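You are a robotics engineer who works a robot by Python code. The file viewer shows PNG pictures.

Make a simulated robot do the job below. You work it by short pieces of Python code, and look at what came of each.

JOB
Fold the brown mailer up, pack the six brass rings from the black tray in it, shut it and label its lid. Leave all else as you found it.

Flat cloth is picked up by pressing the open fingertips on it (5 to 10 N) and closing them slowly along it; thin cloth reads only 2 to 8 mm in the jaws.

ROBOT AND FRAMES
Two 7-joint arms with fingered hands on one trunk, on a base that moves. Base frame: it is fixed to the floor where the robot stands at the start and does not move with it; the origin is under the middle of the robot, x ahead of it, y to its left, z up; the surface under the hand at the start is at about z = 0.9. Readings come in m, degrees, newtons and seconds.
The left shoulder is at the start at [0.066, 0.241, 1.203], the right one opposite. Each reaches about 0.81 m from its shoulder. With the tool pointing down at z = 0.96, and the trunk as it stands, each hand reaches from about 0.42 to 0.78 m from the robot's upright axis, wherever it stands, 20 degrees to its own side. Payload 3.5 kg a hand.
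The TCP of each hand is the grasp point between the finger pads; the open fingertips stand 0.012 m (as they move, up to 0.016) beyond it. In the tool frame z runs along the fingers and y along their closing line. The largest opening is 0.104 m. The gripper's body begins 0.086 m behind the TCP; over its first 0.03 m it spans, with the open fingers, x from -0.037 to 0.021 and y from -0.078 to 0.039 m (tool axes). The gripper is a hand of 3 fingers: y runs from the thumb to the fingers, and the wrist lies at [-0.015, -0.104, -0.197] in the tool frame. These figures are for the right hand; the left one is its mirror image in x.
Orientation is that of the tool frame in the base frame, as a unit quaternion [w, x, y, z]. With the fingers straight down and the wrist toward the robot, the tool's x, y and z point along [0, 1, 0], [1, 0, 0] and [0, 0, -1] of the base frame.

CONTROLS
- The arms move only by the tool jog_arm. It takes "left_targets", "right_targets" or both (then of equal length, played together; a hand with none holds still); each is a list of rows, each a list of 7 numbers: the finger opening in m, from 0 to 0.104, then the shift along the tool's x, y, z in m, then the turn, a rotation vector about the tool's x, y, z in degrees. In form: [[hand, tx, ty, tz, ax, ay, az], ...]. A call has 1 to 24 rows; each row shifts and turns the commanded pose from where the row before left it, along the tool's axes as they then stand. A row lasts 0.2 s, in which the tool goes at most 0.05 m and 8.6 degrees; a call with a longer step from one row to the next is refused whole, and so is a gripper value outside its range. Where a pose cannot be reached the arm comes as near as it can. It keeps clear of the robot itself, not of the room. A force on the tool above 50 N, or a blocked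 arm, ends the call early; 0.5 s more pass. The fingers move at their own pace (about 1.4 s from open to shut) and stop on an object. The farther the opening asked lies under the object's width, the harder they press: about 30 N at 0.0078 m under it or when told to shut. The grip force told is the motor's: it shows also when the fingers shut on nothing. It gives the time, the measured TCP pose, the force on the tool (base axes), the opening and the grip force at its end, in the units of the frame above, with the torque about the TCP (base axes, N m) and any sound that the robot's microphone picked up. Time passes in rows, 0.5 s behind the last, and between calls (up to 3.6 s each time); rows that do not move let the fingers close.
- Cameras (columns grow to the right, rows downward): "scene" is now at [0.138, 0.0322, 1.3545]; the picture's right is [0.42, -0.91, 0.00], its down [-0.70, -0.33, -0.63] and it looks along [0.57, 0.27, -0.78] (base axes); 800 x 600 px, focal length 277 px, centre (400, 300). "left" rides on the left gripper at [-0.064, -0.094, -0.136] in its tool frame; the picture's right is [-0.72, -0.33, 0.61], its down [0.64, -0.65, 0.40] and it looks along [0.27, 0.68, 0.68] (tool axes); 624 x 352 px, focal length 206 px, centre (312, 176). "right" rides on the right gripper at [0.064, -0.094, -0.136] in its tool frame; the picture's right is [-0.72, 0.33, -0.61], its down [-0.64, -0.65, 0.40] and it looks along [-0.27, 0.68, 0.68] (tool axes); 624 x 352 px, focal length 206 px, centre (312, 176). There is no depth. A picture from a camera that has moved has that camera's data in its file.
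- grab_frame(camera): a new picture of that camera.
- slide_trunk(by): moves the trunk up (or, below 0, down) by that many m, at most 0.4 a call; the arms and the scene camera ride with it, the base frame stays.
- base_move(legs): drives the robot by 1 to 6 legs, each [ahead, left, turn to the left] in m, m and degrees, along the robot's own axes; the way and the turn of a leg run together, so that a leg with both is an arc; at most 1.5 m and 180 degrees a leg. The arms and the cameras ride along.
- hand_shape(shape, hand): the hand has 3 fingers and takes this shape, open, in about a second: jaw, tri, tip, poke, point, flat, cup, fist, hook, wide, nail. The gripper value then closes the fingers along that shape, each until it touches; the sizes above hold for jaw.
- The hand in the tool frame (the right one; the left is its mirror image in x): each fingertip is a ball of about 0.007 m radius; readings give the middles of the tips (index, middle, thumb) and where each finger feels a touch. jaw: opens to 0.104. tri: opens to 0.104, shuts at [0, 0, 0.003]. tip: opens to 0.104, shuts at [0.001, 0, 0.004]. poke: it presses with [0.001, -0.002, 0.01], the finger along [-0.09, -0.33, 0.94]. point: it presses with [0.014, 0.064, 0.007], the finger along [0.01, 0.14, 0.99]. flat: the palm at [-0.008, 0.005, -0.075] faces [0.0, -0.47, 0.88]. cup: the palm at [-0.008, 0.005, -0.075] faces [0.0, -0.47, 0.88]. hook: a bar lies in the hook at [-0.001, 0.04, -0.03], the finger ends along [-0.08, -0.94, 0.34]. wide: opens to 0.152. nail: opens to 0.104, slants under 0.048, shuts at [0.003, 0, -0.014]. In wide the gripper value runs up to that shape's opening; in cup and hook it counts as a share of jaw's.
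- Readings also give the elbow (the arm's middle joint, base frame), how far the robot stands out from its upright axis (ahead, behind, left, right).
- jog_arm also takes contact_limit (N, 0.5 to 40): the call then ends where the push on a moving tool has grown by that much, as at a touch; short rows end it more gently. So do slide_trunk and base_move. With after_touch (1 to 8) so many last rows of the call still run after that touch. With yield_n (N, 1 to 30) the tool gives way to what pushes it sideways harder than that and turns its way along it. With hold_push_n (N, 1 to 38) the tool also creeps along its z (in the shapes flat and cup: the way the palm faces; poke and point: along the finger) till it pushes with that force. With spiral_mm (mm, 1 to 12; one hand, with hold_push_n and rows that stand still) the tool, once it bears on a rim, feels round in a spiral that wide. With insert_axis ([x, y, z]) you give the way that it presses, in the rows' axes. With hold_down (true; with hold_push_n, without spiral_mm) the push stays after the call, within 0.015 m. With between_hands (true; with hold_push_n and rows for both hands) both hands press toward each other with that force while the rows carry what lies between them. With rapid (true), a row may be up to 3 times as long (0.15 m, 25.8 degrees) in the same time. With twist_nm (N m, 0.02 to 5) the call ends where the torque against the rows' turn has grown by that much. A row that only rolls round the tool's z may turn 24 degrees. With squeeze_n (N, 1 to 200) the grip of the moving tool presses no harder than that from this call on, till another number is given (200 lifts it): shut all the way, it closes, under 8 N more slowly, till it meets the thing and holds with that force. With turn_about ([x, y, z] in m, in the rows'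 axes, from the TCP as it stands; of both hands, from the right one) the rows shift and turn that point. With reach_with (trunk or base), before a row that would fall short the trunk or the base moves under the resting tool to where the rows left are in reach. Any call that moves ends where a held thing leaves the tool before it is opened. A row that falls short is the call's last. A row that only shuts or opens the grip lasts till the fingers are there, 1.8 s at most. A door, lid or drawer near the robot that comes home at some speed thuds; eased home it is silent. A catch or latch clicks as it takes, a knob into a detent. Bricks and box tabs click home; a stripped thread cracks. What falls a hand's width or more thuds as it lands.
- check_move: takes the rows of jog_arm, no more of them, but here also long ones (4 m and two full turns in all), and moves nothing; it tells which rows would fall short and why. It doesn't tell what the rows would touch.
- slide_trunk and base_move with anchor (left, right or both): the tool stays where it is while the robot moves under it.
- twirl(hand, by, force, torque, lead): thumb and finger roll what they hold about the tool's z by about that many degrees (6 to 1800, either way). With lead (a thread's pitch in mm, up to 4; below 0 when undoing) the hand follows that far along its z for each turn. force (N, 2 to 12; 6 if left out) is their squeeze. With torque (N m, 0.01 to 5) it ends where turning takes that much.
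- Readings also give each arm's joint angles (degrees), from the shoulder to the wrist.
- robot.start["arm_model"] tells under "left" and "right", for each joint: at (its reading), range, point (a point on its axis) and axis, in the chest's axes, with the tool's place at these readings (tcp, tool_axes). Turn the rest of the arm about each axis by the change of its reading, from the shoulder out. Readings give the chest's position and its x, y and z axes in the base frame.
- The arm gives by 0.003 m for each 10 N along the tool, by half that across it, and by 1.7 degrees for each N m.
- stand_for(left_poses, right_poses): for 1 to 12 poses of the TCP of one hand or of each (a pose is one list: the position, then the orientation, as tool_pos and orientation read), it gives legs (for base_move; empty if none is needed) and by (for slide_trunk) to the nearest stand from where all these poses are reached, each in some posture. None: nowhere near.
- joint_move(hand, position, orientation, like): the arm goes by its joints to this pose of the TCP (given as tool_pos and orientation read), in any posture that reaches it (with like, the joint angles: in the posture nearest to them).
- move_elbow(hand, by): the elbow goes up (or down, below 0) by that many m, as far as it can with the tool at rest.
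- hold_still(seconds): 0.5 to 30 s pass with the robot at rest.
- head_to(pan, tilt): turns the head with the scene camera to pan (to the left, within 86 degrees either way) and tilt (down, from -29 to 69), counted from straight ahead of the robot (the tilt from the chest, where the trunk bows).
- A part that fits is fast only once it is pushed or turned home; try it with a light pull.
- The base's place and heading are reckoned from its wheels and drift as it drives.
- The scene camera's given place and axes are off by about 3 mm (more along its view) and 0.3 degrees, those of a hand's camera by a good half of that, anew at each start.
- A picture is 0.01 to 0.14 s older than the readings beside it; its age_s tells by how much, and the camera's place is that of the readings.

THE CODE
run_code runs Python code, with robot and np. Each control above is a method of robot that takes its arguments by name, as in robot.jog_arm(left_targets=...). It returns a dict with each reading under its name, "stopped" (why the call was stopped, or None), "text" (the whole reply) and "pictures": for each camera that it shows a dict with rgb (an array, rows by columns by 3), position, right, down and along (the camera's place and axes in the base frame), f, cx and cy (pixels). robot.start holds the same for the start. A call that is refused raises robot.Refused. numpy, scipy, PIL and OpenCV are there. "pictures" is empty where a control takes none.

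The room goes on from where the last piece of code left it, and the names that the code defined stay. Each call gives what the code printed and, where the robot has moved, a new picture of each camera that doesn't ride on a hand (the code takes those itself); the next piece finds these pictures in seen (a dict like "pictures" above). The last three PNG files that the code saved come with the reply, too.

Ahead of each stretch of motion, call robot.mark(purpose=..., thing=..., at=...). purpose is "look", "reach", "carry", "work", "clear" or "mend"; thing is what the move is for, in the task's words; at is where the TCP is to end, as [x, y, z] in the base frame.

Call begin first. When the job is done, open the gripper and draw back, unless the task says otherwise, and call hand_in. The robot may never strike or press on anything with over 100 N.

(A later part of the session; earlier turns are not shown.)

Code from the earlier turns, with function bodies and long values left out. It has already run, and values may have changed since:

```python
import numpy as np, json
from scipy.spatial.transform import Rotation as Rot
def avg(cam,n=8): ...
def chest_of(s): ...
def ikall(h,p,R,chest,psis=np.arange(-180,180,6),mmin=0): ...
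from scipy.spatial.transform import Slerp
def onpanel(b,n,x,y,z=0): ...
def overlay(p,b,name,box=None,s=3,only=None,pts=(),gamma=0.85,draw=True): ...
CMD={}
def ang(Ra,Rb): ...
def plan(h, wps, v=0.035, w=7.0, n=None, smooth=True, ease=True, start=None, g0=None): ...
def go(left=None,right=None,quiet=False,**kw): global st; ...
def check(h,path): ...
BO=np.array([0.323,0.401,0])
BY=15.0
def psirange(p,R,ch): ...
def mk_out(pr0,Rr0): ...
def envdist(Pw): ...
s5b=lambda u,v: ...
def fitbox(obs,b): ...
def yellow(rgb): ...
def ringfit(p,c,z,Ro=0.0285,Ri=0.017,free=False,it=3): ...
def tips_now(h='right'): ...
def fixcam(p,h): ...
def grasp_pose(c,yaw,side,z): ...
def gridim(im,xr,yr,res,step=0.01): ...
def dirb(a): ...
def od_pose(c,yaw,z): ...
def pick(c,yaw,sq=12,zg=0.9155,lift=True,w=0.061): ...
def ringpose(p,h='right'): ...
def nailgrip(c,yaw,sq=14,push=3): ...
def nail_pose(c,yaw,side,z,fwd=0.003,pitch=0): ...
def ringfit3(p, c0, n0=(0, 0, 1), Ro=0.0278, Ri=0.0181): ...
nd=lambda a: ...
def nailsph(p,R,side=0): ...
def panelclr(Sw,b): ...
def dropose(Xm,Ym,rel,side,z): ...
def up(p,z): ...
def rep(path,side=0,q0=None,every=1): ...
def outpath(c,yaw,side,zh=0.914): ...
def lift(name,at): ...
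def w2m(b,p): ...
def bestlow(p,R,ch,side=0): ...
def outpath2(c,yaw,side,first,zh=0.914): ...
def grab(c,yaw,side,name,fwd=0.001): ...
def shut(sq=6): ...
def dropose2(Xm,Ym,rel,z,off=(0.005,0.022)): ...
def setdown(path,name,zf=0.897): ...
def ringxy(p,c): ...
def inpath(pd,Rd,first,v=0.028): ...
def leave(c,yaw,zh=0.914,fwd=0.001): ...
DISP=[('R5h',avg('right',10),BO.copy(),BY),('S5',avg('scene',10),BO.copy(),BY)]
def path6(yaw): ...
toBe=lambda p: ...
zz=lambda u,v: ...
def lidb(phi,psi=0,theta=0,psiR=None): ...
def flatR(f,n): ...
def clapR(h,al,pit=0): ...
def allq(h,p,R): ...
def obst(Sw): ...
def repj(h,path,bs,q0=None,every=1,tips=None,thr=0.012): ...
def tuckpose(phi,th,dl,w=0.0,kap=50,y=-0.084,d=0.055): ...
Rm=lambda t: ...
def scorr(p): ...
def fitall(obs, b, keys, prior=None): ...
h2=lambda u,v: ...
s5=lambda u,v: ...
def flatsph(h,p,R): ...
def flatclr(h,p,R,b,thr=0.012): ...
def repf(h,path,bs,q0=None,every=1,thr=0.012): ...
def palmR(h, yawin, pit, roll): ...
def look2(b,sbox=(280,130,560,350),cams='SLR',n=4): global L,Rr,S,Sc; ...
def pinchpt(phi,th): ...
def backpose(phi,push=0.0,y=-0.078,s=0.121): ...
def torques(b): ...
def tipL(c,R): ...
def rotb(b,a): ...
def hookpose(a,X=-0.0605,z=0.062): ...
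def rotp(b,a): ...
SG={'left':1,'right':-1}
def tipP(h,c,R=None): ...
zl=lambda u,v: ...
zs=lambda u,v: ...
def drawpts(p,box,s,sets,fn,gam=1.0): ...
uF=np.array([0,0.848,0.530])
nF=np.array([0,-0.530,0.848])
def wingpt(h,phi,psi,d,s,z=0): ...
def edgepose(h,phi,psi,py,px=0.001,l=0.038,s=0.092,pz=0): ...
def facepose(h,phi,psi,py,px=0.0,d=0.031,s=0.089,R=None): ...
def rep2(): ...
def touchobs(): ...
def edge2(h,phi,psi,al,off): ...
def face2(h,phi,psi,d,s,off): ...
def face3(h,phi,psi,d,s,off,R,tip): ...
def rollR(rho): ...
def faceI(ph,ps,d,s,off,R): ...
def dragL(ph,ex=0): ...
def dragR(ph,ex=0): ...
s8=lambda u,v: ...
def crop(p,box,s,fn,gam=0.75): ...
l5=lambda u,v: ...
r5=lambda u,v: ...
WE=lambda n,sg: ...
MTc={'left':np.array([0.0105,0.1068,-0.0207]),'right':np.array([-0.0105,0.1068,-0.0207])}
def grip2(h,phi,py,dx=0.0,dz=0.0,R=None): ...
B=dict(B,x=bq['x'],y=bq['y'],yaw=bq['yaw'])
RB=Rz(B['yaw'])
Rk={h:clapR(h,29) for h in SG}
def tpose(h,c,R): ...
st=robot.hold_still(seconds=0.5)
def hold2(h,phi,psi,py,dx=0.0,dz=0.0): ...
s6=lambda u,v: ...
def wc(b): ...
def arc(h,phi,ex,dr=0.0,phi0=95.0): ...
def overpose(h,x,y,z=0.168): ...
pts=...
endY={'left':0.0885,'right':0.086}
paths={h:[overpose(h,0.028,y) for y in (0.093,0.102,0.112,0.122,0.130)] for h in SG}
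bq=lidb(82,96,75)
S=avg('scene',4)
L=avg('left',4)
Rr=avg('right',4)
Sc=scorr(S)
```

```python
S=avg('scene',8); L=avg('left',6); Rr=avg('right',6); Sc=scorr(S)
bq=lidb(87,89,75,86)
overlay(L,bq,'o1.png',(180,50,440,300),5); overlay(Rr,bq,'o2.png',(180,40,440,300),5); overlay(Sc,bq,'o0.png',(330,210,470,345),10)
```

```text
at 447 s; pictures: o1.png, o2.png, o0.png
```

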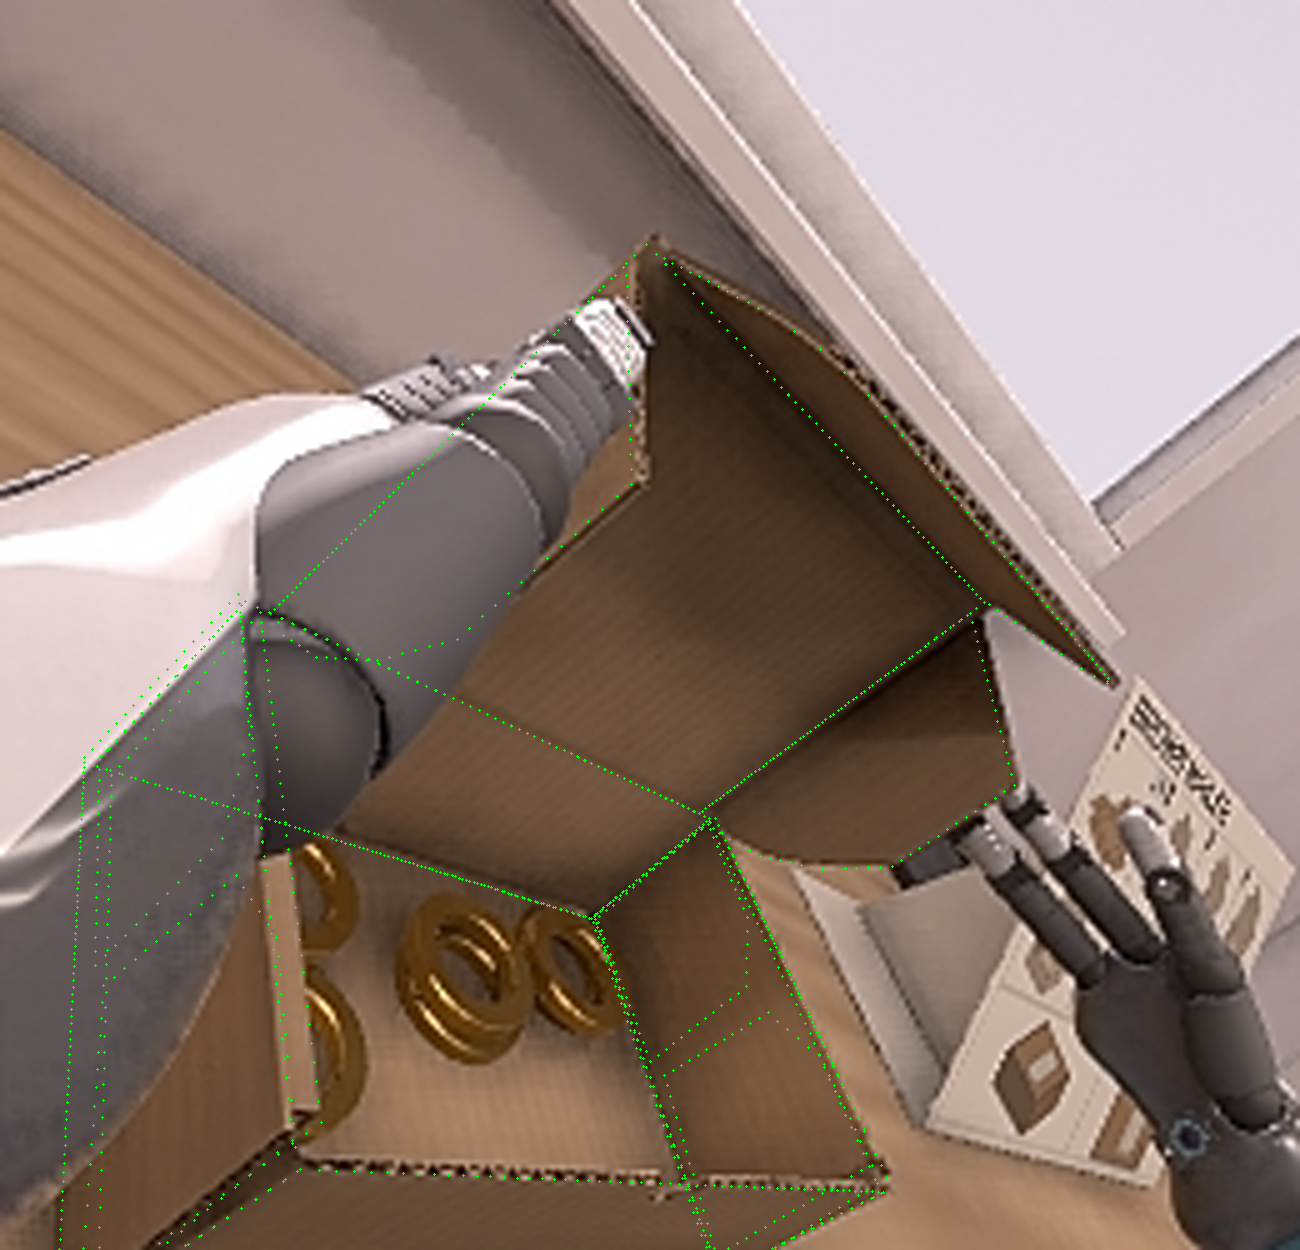

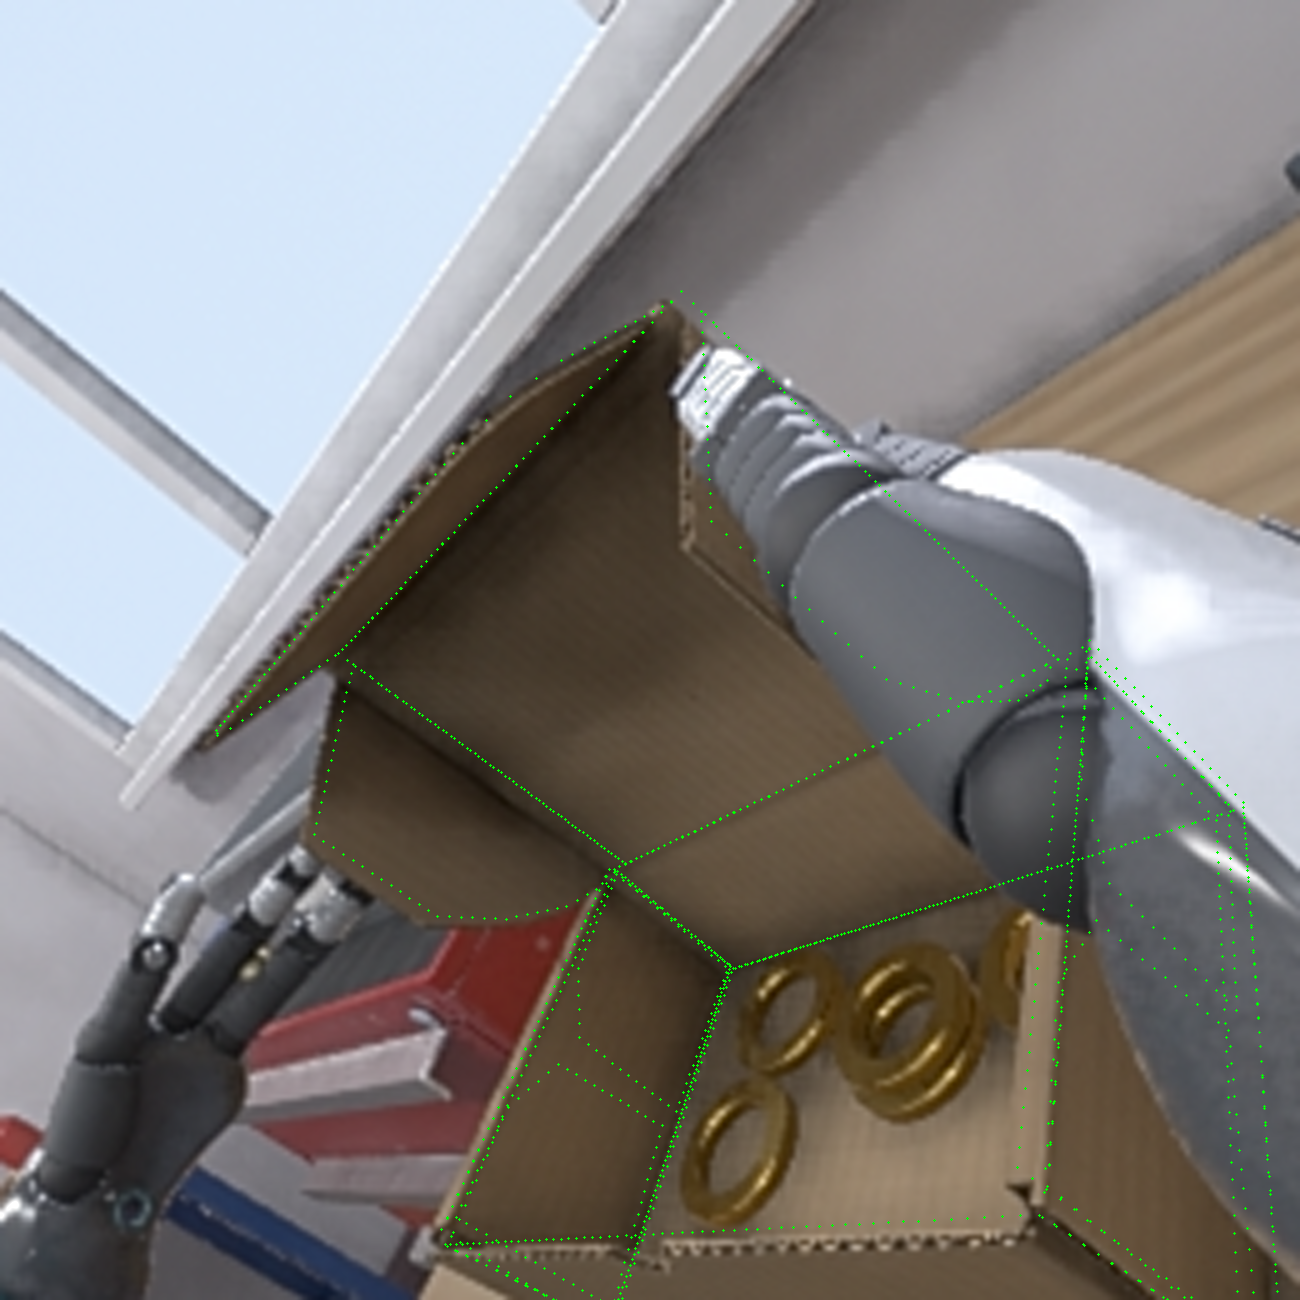

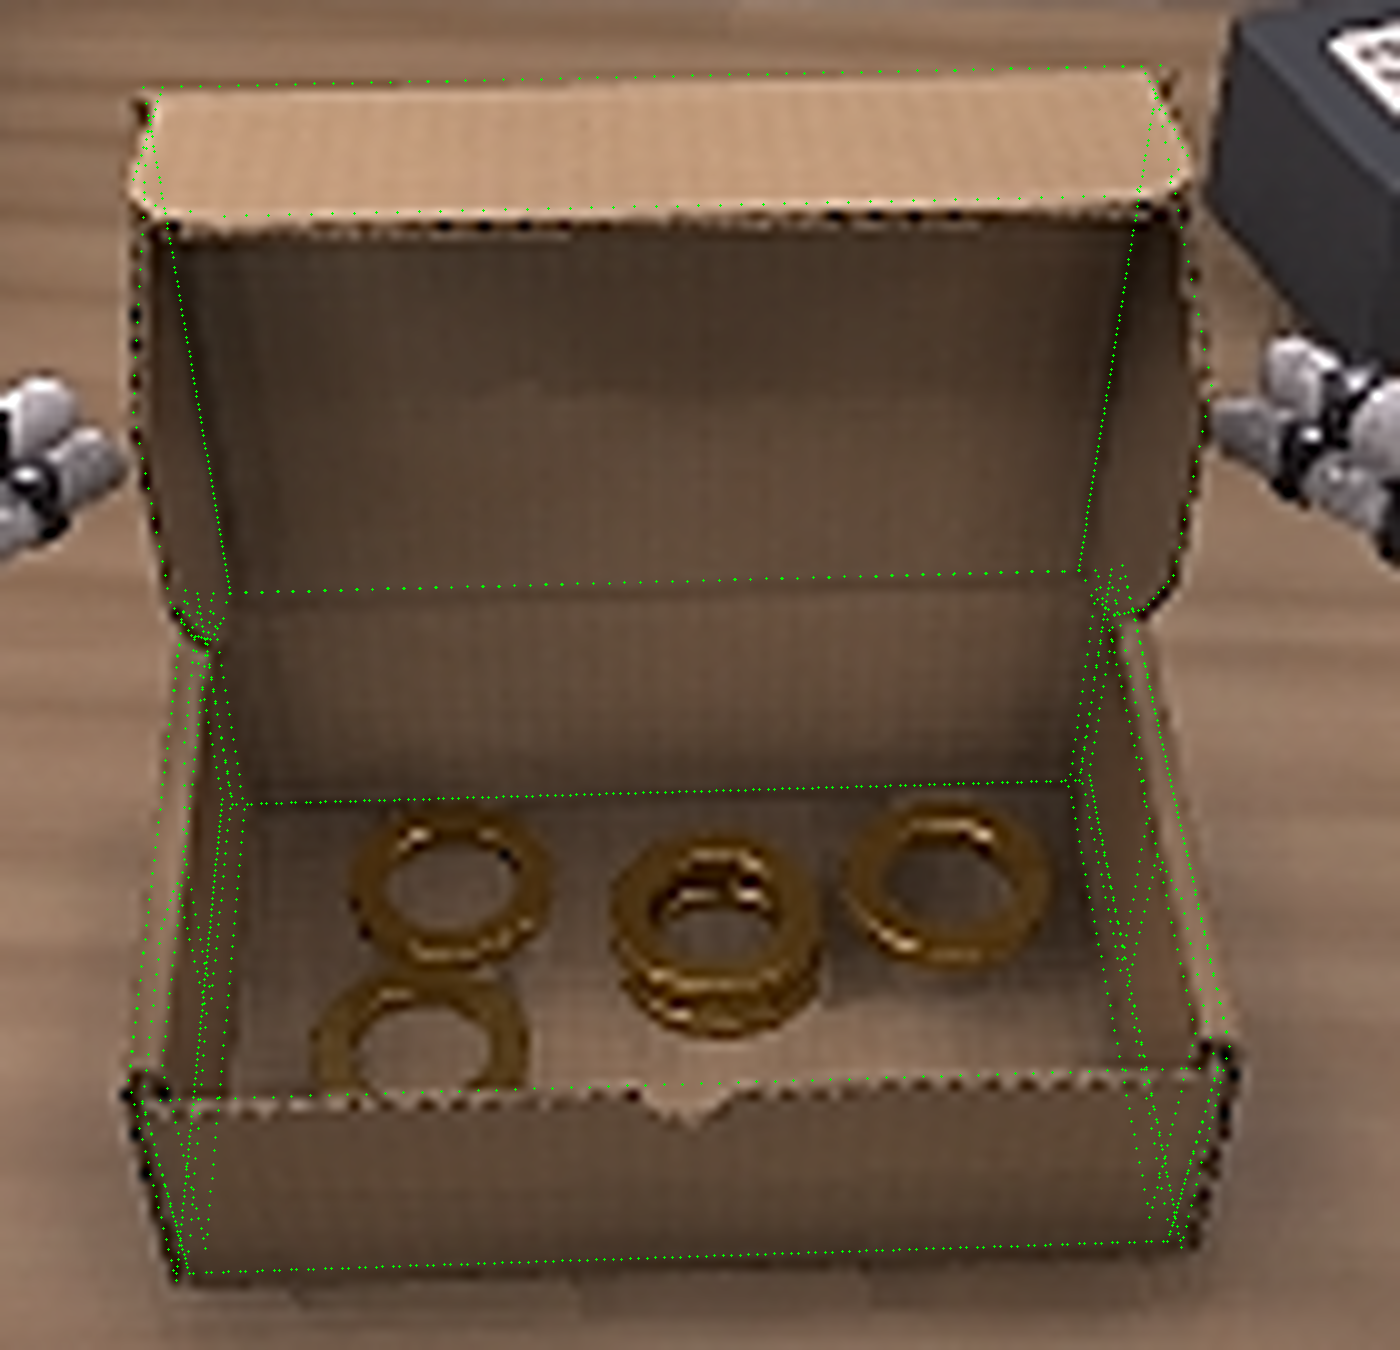

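```python
ch=chest_of(st)
def topR(h,p,gam):
    p_,g_=np.radians([p,gam]); u=np.array([np.cos(p_),0,-np.sin(p_)]); n=np.array([-np.sin(p_),0,-np.cos(p_)])
    return flatR(np.cos(g_)*u+np.sin(g_)*np.array([0,-SG[h],0]),n)
def creasept(phi,Y=0.0): return onpanel(lidb(phi),'lid',0.153,Y,-0.0014)
def lidpose(phi,p,gam,l=0.04,Y=0.02,gap=0.0):
    R=topR('left',p,gam); c=creasept(phi,Y)
    return (c-R@(MTc['left']-l*uF+(0.0055+gap)*nF),R,0.104)
for p in (22,28,34):
    for gam in (15,30,45):
        row=[]
        for phi in (87,55,29):
            x=lidpose(phi,p,gam); s=[(round(m),int(psi),np.round(q).astype(int).tolist()) for psi,q,m in ikall('left',x[0],x[1],ch) if q[5]<0]
            row.append(max(s) if s else None)
        print(p,gam,row)
print(st['left_joint angles'])
```

```text
22 15 [(45, 96, [93, 22, -96, 90, 51, -59, 72]), (35, 108, [101, 23, -111, 109, 44, -61, 95]), (28, 108, [96, 22, -115, 116, 32, -65, 106])]
22 30 [(52, 90, [88, 29, -91, 89, 61, -45, 49]), (35, 102, [96, 34, -106, 109, 45, -44, 77]), (28, 108, [95, 32, -117, 116, 27, -45, 96])]
22 45 [(54, 90, [87, 31, -90, 80, 91, -34, 12]), (41, 96, [88, 40, -99, 103, 67, -29, 41]), (34, 102, [88, 41, -110, 110, 40, -25, 66])]
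28 15 [(44, 90, [91, 21, -90, 85, 58, -63, 63]), (38, 108, [103, 23, -109, 106, 54, -59, 89]), (30, 108, [98, 23, -113, 114, 42, -62, 101])]
28 30 [(50, 96, [94, 27, -97, 84, 75, -44, 45]), (38, 102, [97, 33, -105, 106, 58, -43, 70]), (30, 108, [97, 33, -116, 114, 40, -42, 89])]
28 45 [(53, 90, [88, 30, -90, 76, 99, -40, 9]), (44, 96, [90, 39, -99, 100, 80, -32, 34]), (35, 102, [90, 40, -109, 109, 58, -25, 55])]
34 15 [(42, 96, [97, 19, -95, 80, 71, -62, 60]), (42, 102, [99, 24, -102, 102, 63, -62, 80]), (32, 108, [99, 23, -112, 112, 53, -59, 95])]
34 30 [(49, 90, [92, 26, -90, 79, 82, -52, 38]), (41, 102, [99, 32, -104, 103, 71, -44, 62]), (32, 108, [99, 32, -114, 112, 54, -40, 81])]
34 45 [(51, 90, [90, 28, -90, 71, 106, -45, 6]), (47, 96, [91, 38, -98, 97, 92, -36, 28]), (38, 102, [91, 40, -108, 106, 75, -27, 44])]
[15.9, 34.4, -23.3, 97.7, 117.4, -28.6, 10.2]
at 447 s; pictures: none, as the robot has not moved
```

```python
PP,GG=28,35
RLt=topR('left',PP,GG)
pl,Rl=CMD['left']; sl=Slerp([0,1],Rot.from_matrix([Rl,RLt])); print(ang(Rl,RLt))
e=lidpose(87,PP,GG,gap=0.014); te=w2m(B,e[0]+RLt@MTc['left']); print(np.round(te,3))
wp=[tpose('left',[0.038,0.156,0.195],sl(0.15).as_matrix()),tpose('left',[0.07,0.15,0.245],sl(0.5).as_matrix()),tpose('left',[0.10,0.085,0.258],sl(0.88).as_matrix()),tpose('left',te+[0.003,0.012,0.012],RLt),e]
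pathA=plan('left',wp,v=0.04,w=8)
qq=repf('left',pathA,bq,thr=0.02)
phs=[87,83,77,70,63,56,49,42,36,31,29]
pathB=[lidpose(ph,PP,GG) for ph in phs]
qq2=repf('left',pathB,[lidb(ph,90,75) for ph in phs],q0=qq[-1],thr=0.012)
check('left',pathA+pathB[::2]); print(len(pathA))
```

```text
78.24242833148335
[ 0.111 -0.004  0.23 ]
0 [0.026 0.137 0.178] [18, 38, -23, 99, 114, -30, 14] 45 ['fing-wL:18'] chest 0.16
1 [0.032 0.151 0.194] [23, 44, -26, 99, 112, -33, 16] 44 [] chest 0.168
2 [0.04  0.155 0.211] [29, 47, -29, 99, 108, -36, 19] 44 [] chest 0.181
3 [0.05  0.155 0.226] [36, 48, -31, 98, 102, -41, 21] 46 [] chest 0.197
4 [0.06  0.15  0.238] [43, 48, -34, 96, 98, -46, 22] 47 [] chest 0.214
5 [0.068 0.141 0.244] [49, 46, -37, 95, 92, -51, 22] 49 [] tote 0.227
6 [0.076 0.127 0.248] [54, 44, -41, 93, 87, -55, 22] 50 ['fing-lid:16', 'fing-tuck:18'] tote 0.228
7 [0.084 0.11  0.251] [60, 41, -44, 91, 82, -59, 22] 52 ['fing-lid:14', 'fing-tuck:14'] tote 0.234
8 [0.093 0.089 0.252] [65, 37, -47, 89, 76, -64, 21] 51 ['fing-lid:20', 'fing-tuck:20'] tote 0.244
9 [0.104 0.055 0.248] [69, 30, -51, 84, 70, -66, 21] 49 [] tote 0.258
10 [0.108 0.01  0.236] [71, 23, -54, 80, 64, -67, 22] 45 ['fing-lid:17', 'fing-tuck:17'] chest 0.269
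11 [ 0.105 -0.002  0.224] [69, 22, -55, 80, 62, -66, 23] 44 ['fing-lid:6', 'fing-tuck:6', 'thumb-tuck:10'] chest 0.263
0 [ 0.098 -0.002  0.212] [67, 22, -55, 83, 60, -65, 24] 45 ['fing-lid:-6', 'palm-tuck:12', 'fing-tuck:-7', 'thumb-tuck:-3'] chest 0.258
1 [ 0.087 -0.002  0.211] [66, 23, -55, 86, 59, -66, 26] 46 ['fing-lid:-6', 'fing-tuck:-7', 'thumb-tuck:2'] chest 0.26
2 [ 0.072 -0.002  0.209] [65, 25, -54, 91, 58, -67, 29] 47 ['fing-lid:-6', 'fing-tuck:-6', 'thumb-tuck:10'] chest 0.261
3 [ 0.054 -0.002  0.203] [62, 26, -54, 96, 56, -68, 32] 47 ['fing-lid:-6', 'fing-tuck:-6'] chest 0.263
4 [ 0.037 -0.002  0.196] [60, 28, -54, 100, 54, -68, 34] 43 ['fing-lid:-6', 'fing-tuck:-6'] chest 0.265
5 [ 0.02  -0.002  0.187] [58, 29, -54, 104, 52, -69, 36] 39 ['fing-lid:-6', 'fing-tuck:-6'] chest 0.266
6 [ 0.005 -0.002  0.176] [55, 30, -54, 108, 50, -68, 38] 36 ['fing-lid:-7', 'fing-tuck:-5'] chest 0.267
7 [-0.008 -0.002  0.163] [52, 31, -55, 110, 47, -68, 40] 33 ['fing-lid:-7', 'fing-tuck:-5'] chest 0.268
8 [-0.018 -0.002  0.15 ] [50, 31, -55, 112, 45, -67, 40] 32 ['fing-lid:-8', 'fing-tuck:-5'] chest 0.267
9 [-0.026 -0.002  0.139] [48, 32, -56, 113, 44, -66, 41] 31 ['fing-lid:-9', 'fing-tuck:-6'] bench 0.265
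10 [-0.028 -0.002  0.135] [48, 32, -56, 113, 43, -66, 41] 30 ['fing-lid:-10', 'fing-tuck:-6'] bench 0.264
check left every row is in reach
left fingertips at the last pose, as now bent (base frame): [[0.413, 0.099, 1.05], [0.427, 0.118, 1.039], [0.369, 0.084, 1.076]]
12
at 447 s; pictures: scene
```

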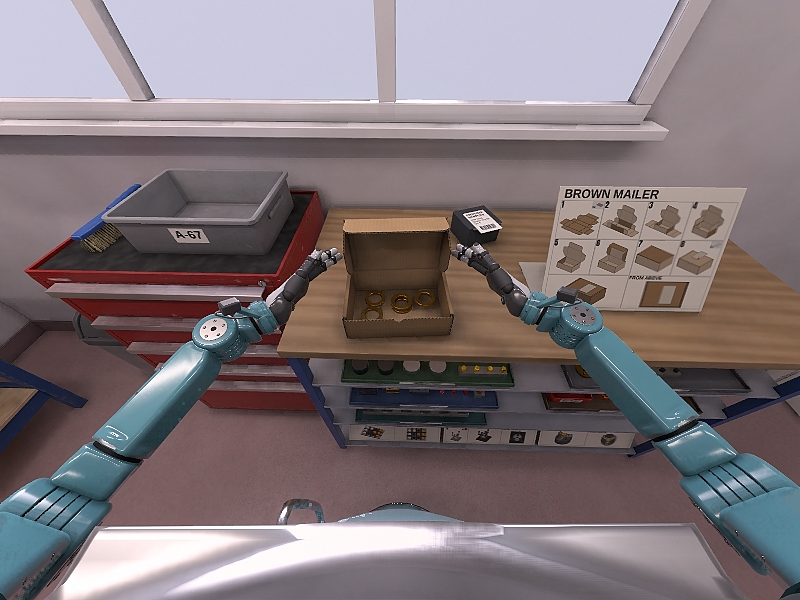

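```python
PP0=34
RLt=topR('left',PP0,GG); sl=Slerp([0,1],Rot.from_matrix([Rl,RLt]))
e=lidpose(87,PP0,GG,gap=0.013); te=w2m(B,e[0]+RLt@MTc['left']); print(np.round(te,3))
wp=[tpose('left',[0.038,0.156,0.195],sl(0.15).as_matrix()),tpose('left',[0.07,0.15,0.248],sl(0.5).as_matrix()),tpose('left',[0.10,0.085,0.26],sl(0.88).as_matrix()),tpose('left',te+[0.005,0.012,0.012],RLt),e]
pathA=plan('left',wp,v=0.04,w=8)
qq=repf('left',pathA,bq,thr=0.02,every=1)
def guide(phi,psi=93,ex=0.0):
    c=wingpt('right',phi,psi,0.036,0.10,-0.0086)+RB@np.array([0,0.001+ex,0]); return (c-Rk['right']@MTc['right'],Rk['right'],0.104)
pRg=plan('right',[guide(87,88,-0.004)],n=len(pathA))
check('left',pathA)
robot.mark(purpose='reach',thing='lid of the brown mailer',at=[float(x) for x in pathA[-1][0]])
r=go(left=pathA,right=pRg); rep2()
look2(bq,n=3); overlay(Sc,bq,'o0.png',(300,175,500,350),6); overlay(Rr,bq,'o2.png',(180,20,440,280),5)
```

```text
[ 0.11  -0.004  0.226]
0 [0.026 0.138 0.178] [19, 40, -26, 99, 118, -29, 12] 45 ['fing-wL:18'] chest 0.16
1 [0.032 0.151 0.195] [25, 46, -29, 99, 116, -32, 15] 45 [] chest 0.168
2 [0.04  0.155 0.212] [32, 49, -32, 99, 112, -36, 19] 45 [] chest 0.183
3 [0.05  0.155 0.229] [39, 50, -35, 97, 106, -42, 22] 47 [] chest 0.201
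4 [0.06  0.15  0.241] [47, 49, -38, 95, 102, -47, 23] 49 [] chest 0.221
5 [0.068 0.14  0.247] [54, 48, -42, 92, 97, -52, 23] 51 [] tote 0.224
6 [0.076 0.126 0.251] [60, 45, -46, 90, 92, -57, 23] 53 ['fing-lid:18'] tote 0.225
7 [0.084 0.108 0.254] [66, 41, -49, 87, 87, -62, 23] 53 ['fing-lid:17', 'fing-tuck:17'] tote 0.232
8 [0.093 0.087 0.255] [71, 36, -52, 84, 82, -66, 22] 48 [] tote 0.244
9 [0.106 0.052 0.248] [74, 29, -55, 78, 77, -68, 21] 46 [] tote 0.256
10 [0.109 0.01  0.232] [77, 23, -60, 74, 73, -67, 22] 45 ['fing-lid:17', 'fing-tuck:17'] tote 0.277
11 [ 0.104 -0.002  0.22 ] [76, 22, -61, 75, 71, -66, 24] 44 ['fing-lid:5', 'fing-tuck:5', 'thumb-tuck:16'] chest 0.275
check left every row is in reach
left fingertips at the last pose, as now bent (base frame): [[0.538, 0.148, 1.137], [0.55, 0.167, 1.124], [0.497, 0.135, 1.167]]
t 450.4 stopped None
  left [0.443, 0.171, 1.1098] [0.101, 0.747, 0.644, -0.128] F [0.6, 0.9, -0.2] w 0.096 gf 0.0 q [75.0, 21.7, -60.1, 74.1, 71.5, -66.3, 22.4] elb [0.0986, 0.3515, 1.2263]
  right [0.4242, 0.0078, 1.0852] [0.59, -0.393, -0.586, -0.393] F [0.4, 0.5, -0.2] w 0.0 gf 0.0 q [23.5, 34.3, -27.1, 90.8, 122.6, -33.5, 7.9] elb [0.1864, -0.3874, 1.0715]
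   left joints allow a turn about the tool's z of : [50.0, -100.0]
   right joints allow a turn about the tool's z of : [140.0, -80.0]
   stops so far : 1, the hardest at 50 N
   err mm left [-0.1  4.8 -0.9] 0.1
   err mm right [ 0.8  0.4 -1.8] 0.4
left pushes [-0.9 -0.6  0.2] touch [] tips [[-0.0117, 0.0961, -0.0245], [0.0101, 0.1062, -0.0189]]
right pushes [-0.6 -0.3  0.2] touch [] tips [[0.0115, 0.0962, -0.0241], [-0.0111, 0.1061, -0.0193]]
at 450 s; pictures: scene, o1.png, o0.png, o2.png
```

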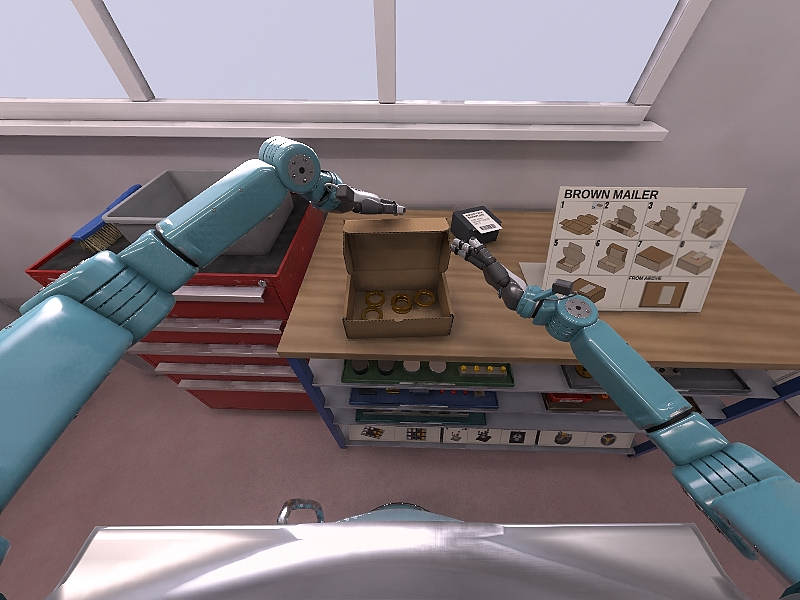

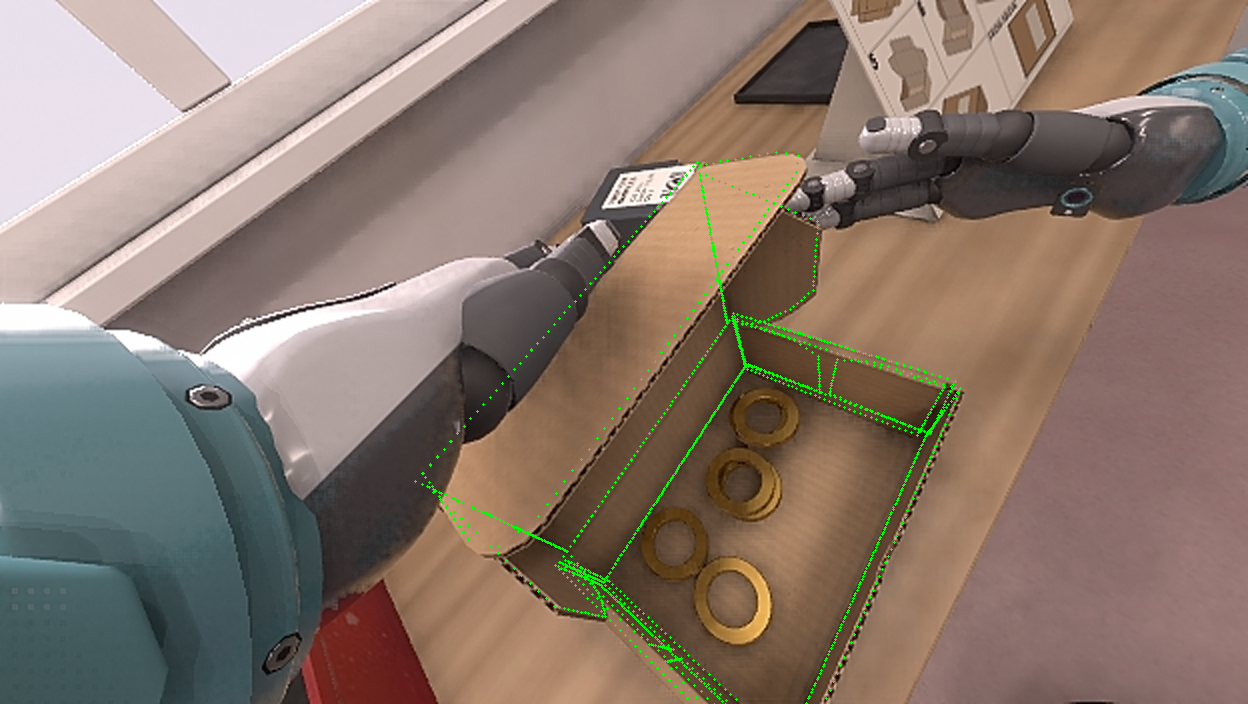

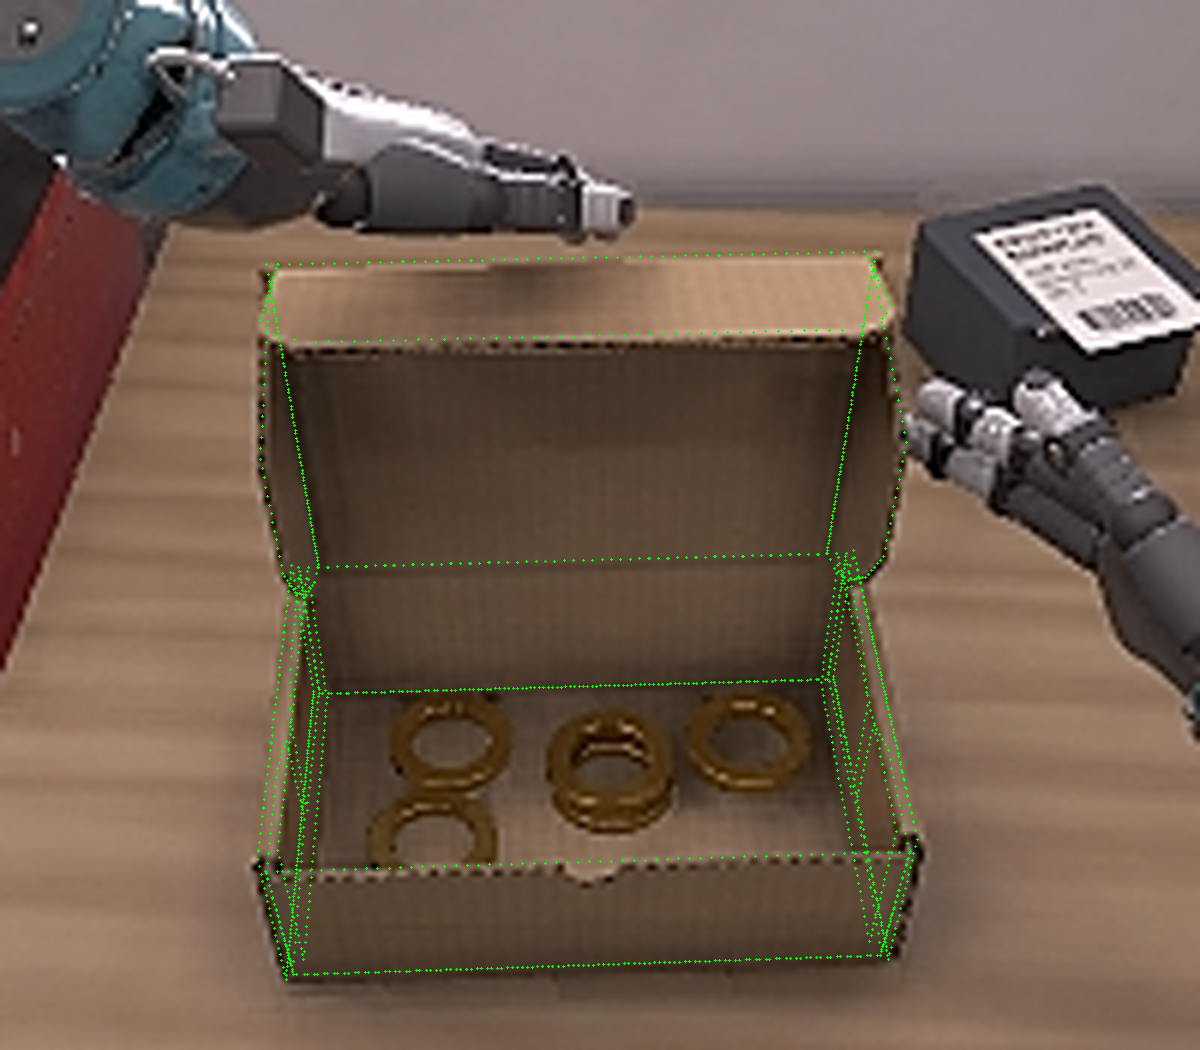

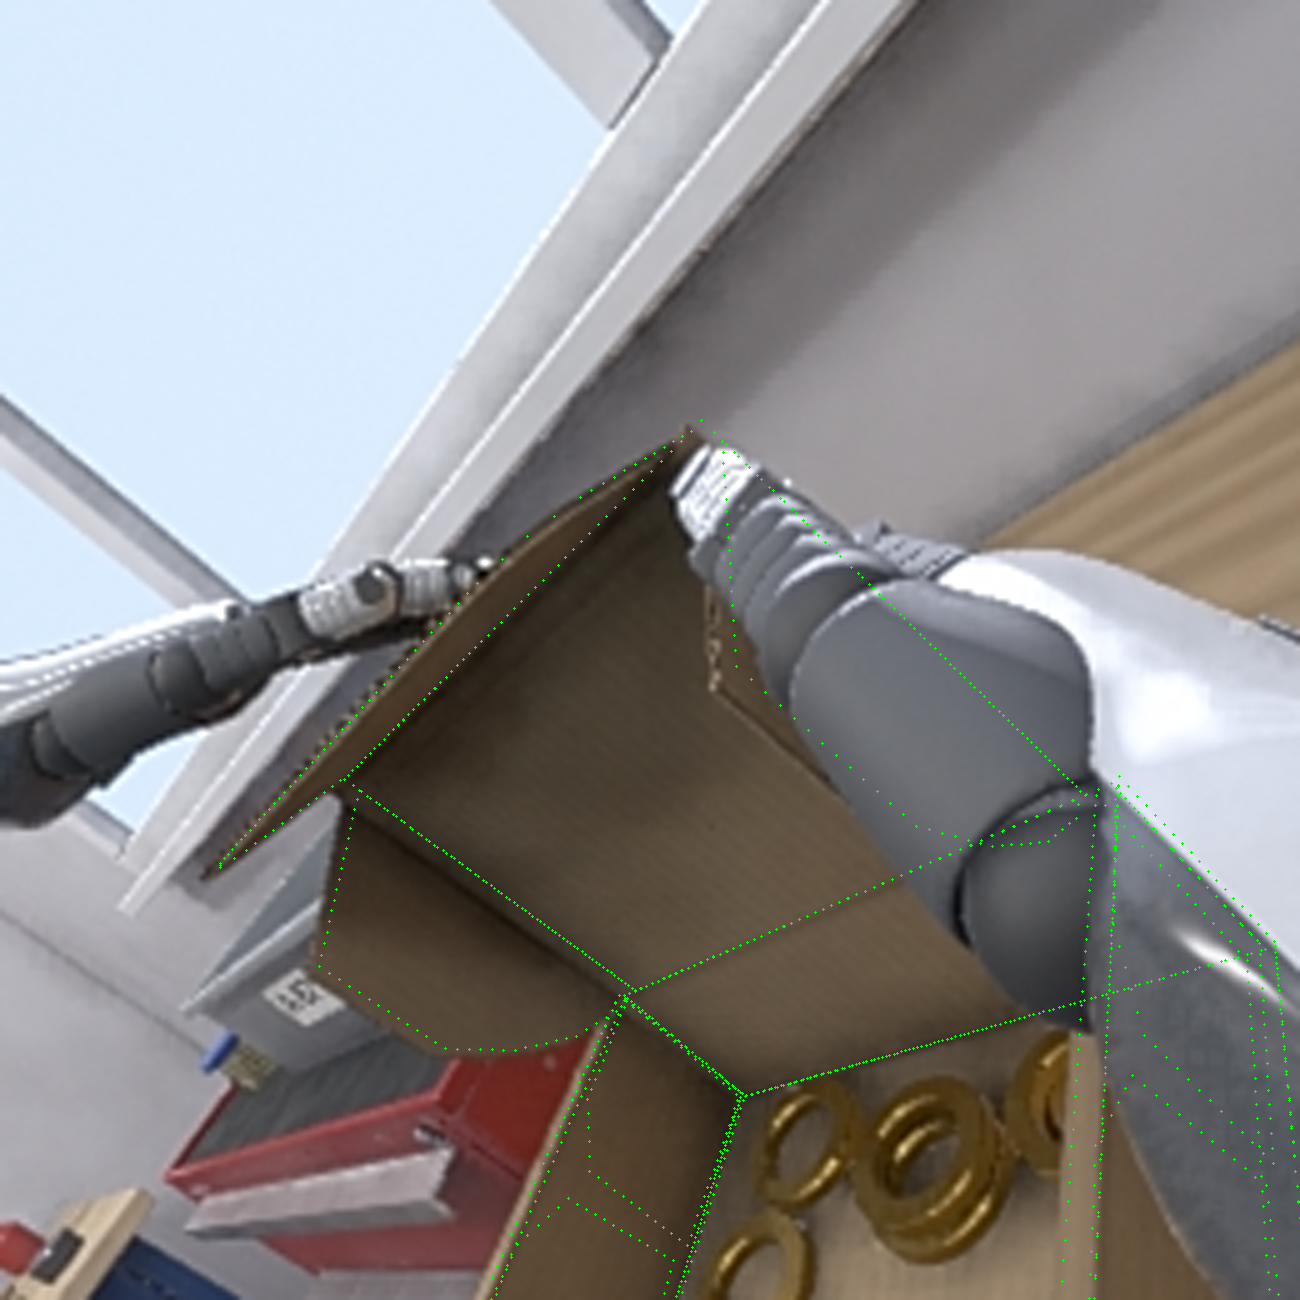

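```python
DISP.append(('Ltop',avg('left',8),BO.copy(),BY))
phs=[87,83,78,72,66,60,54,49,45]
pL=[lidpose(ph,34-2*(87-ph)/42,GG,gap=-0.001 if ph<87 else 0.002) for ph in phs]
pR=[guide(ph+0.5) for ph in phs]
repf('right',pR,[lidb(ph,89,75,93) for ph in phs],every=2)
robot.mark(purpose='work',thing='lid of the brown mailer',at=[float(x) for x in pL[-1][0]])
r=go(left=pL,right=pR,contact_limit=6); rep2()
bq=lidb(45,90,75,92)
look2(bq,n=3); overlay(Sc,bq,'o0.png',(300,195,500,350),6)
```

```text
0 [ 0.033 -0.11   0.177] [24, 35, -29, 92, 123, -32, 8] 40 ['fing-wR:-7'] bench 0.142
2 [ 0.018 -0.11   0.169] [21, 35, -28, 94, 123, -31, 7] 40 ['fing-wR:-7'] bench 0.137
4 [ 0.001 -0.11   0.156] [17, 36, -27, 96, 124, -31, 4] 39 ['fing-wR:-7'] bench 0.13
6 [-0.014 -0.11   0.139] [13, 35, -26, 96, 126, -31, 0] 37 ['fing-wR:-7'] bench 0.121
8 [-0.022 -0.11   0.124] [11, 35, -26, 96, 128, -32, -5] 35 ['fing-wR:-7'] bench 0.113
t 456.1 stopped None
  left [0.3402, 0.1277, 1.0539] [0.108, 0.749, 0.644, -0.114] F [1.1, -0.7, 1.4] w 0.096 gf 0.0 q [62.6, 34.0, -63.9, 107.4, 56.6, -63.9, 43.8] elb [0.0373, 0.3931, 1.1781]
  right [0.3705, -0.0078, 1.036] [0.589, -0.394, -0.586, -0.392] F [0.3, -1.1, -0.4] w 0.0 gf 0.0 q [10.4, 33.0, -23.2, 95.6, 124.8, -33.3, -2.0] elb [0.1322, -0.4016, 1.0513]
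   left_touch : [[-0.0117, 0.0916, -0.0184], None, None]
   right_touch : [None, [-0.0094, 0.1062, -0.012], None]
   left joints allow a turn about the tool's z of : [130.0, -170.0]
   right joints allow a turn about the tool's z of : [170.0, -90.0]
   stops so far : 1, the hardest at 50 N
   err mm left [-2.6  1.1  0.5] 0.4
   err mm right [ 1.  -1.3  1.2] 0.4
left pushes [-0.8  1.1 -1.4] touch [[-0.0247, -0.012, 0.1764], None, None] tips [[-0.0117, 0.0937, -0.0222], [0.0109, 0.1059, -0.0189]]
right pushes [0.1 1.1 0.4] touch [None, [-0.0167, -0.1091, 0.1261], None] tips [[0.0115, 0.0962, -0.0241], [-0.0111, 0.1061, -0.0193]]
at 456 s; pictures: scene, o1.png, o2.png, o0.png
```

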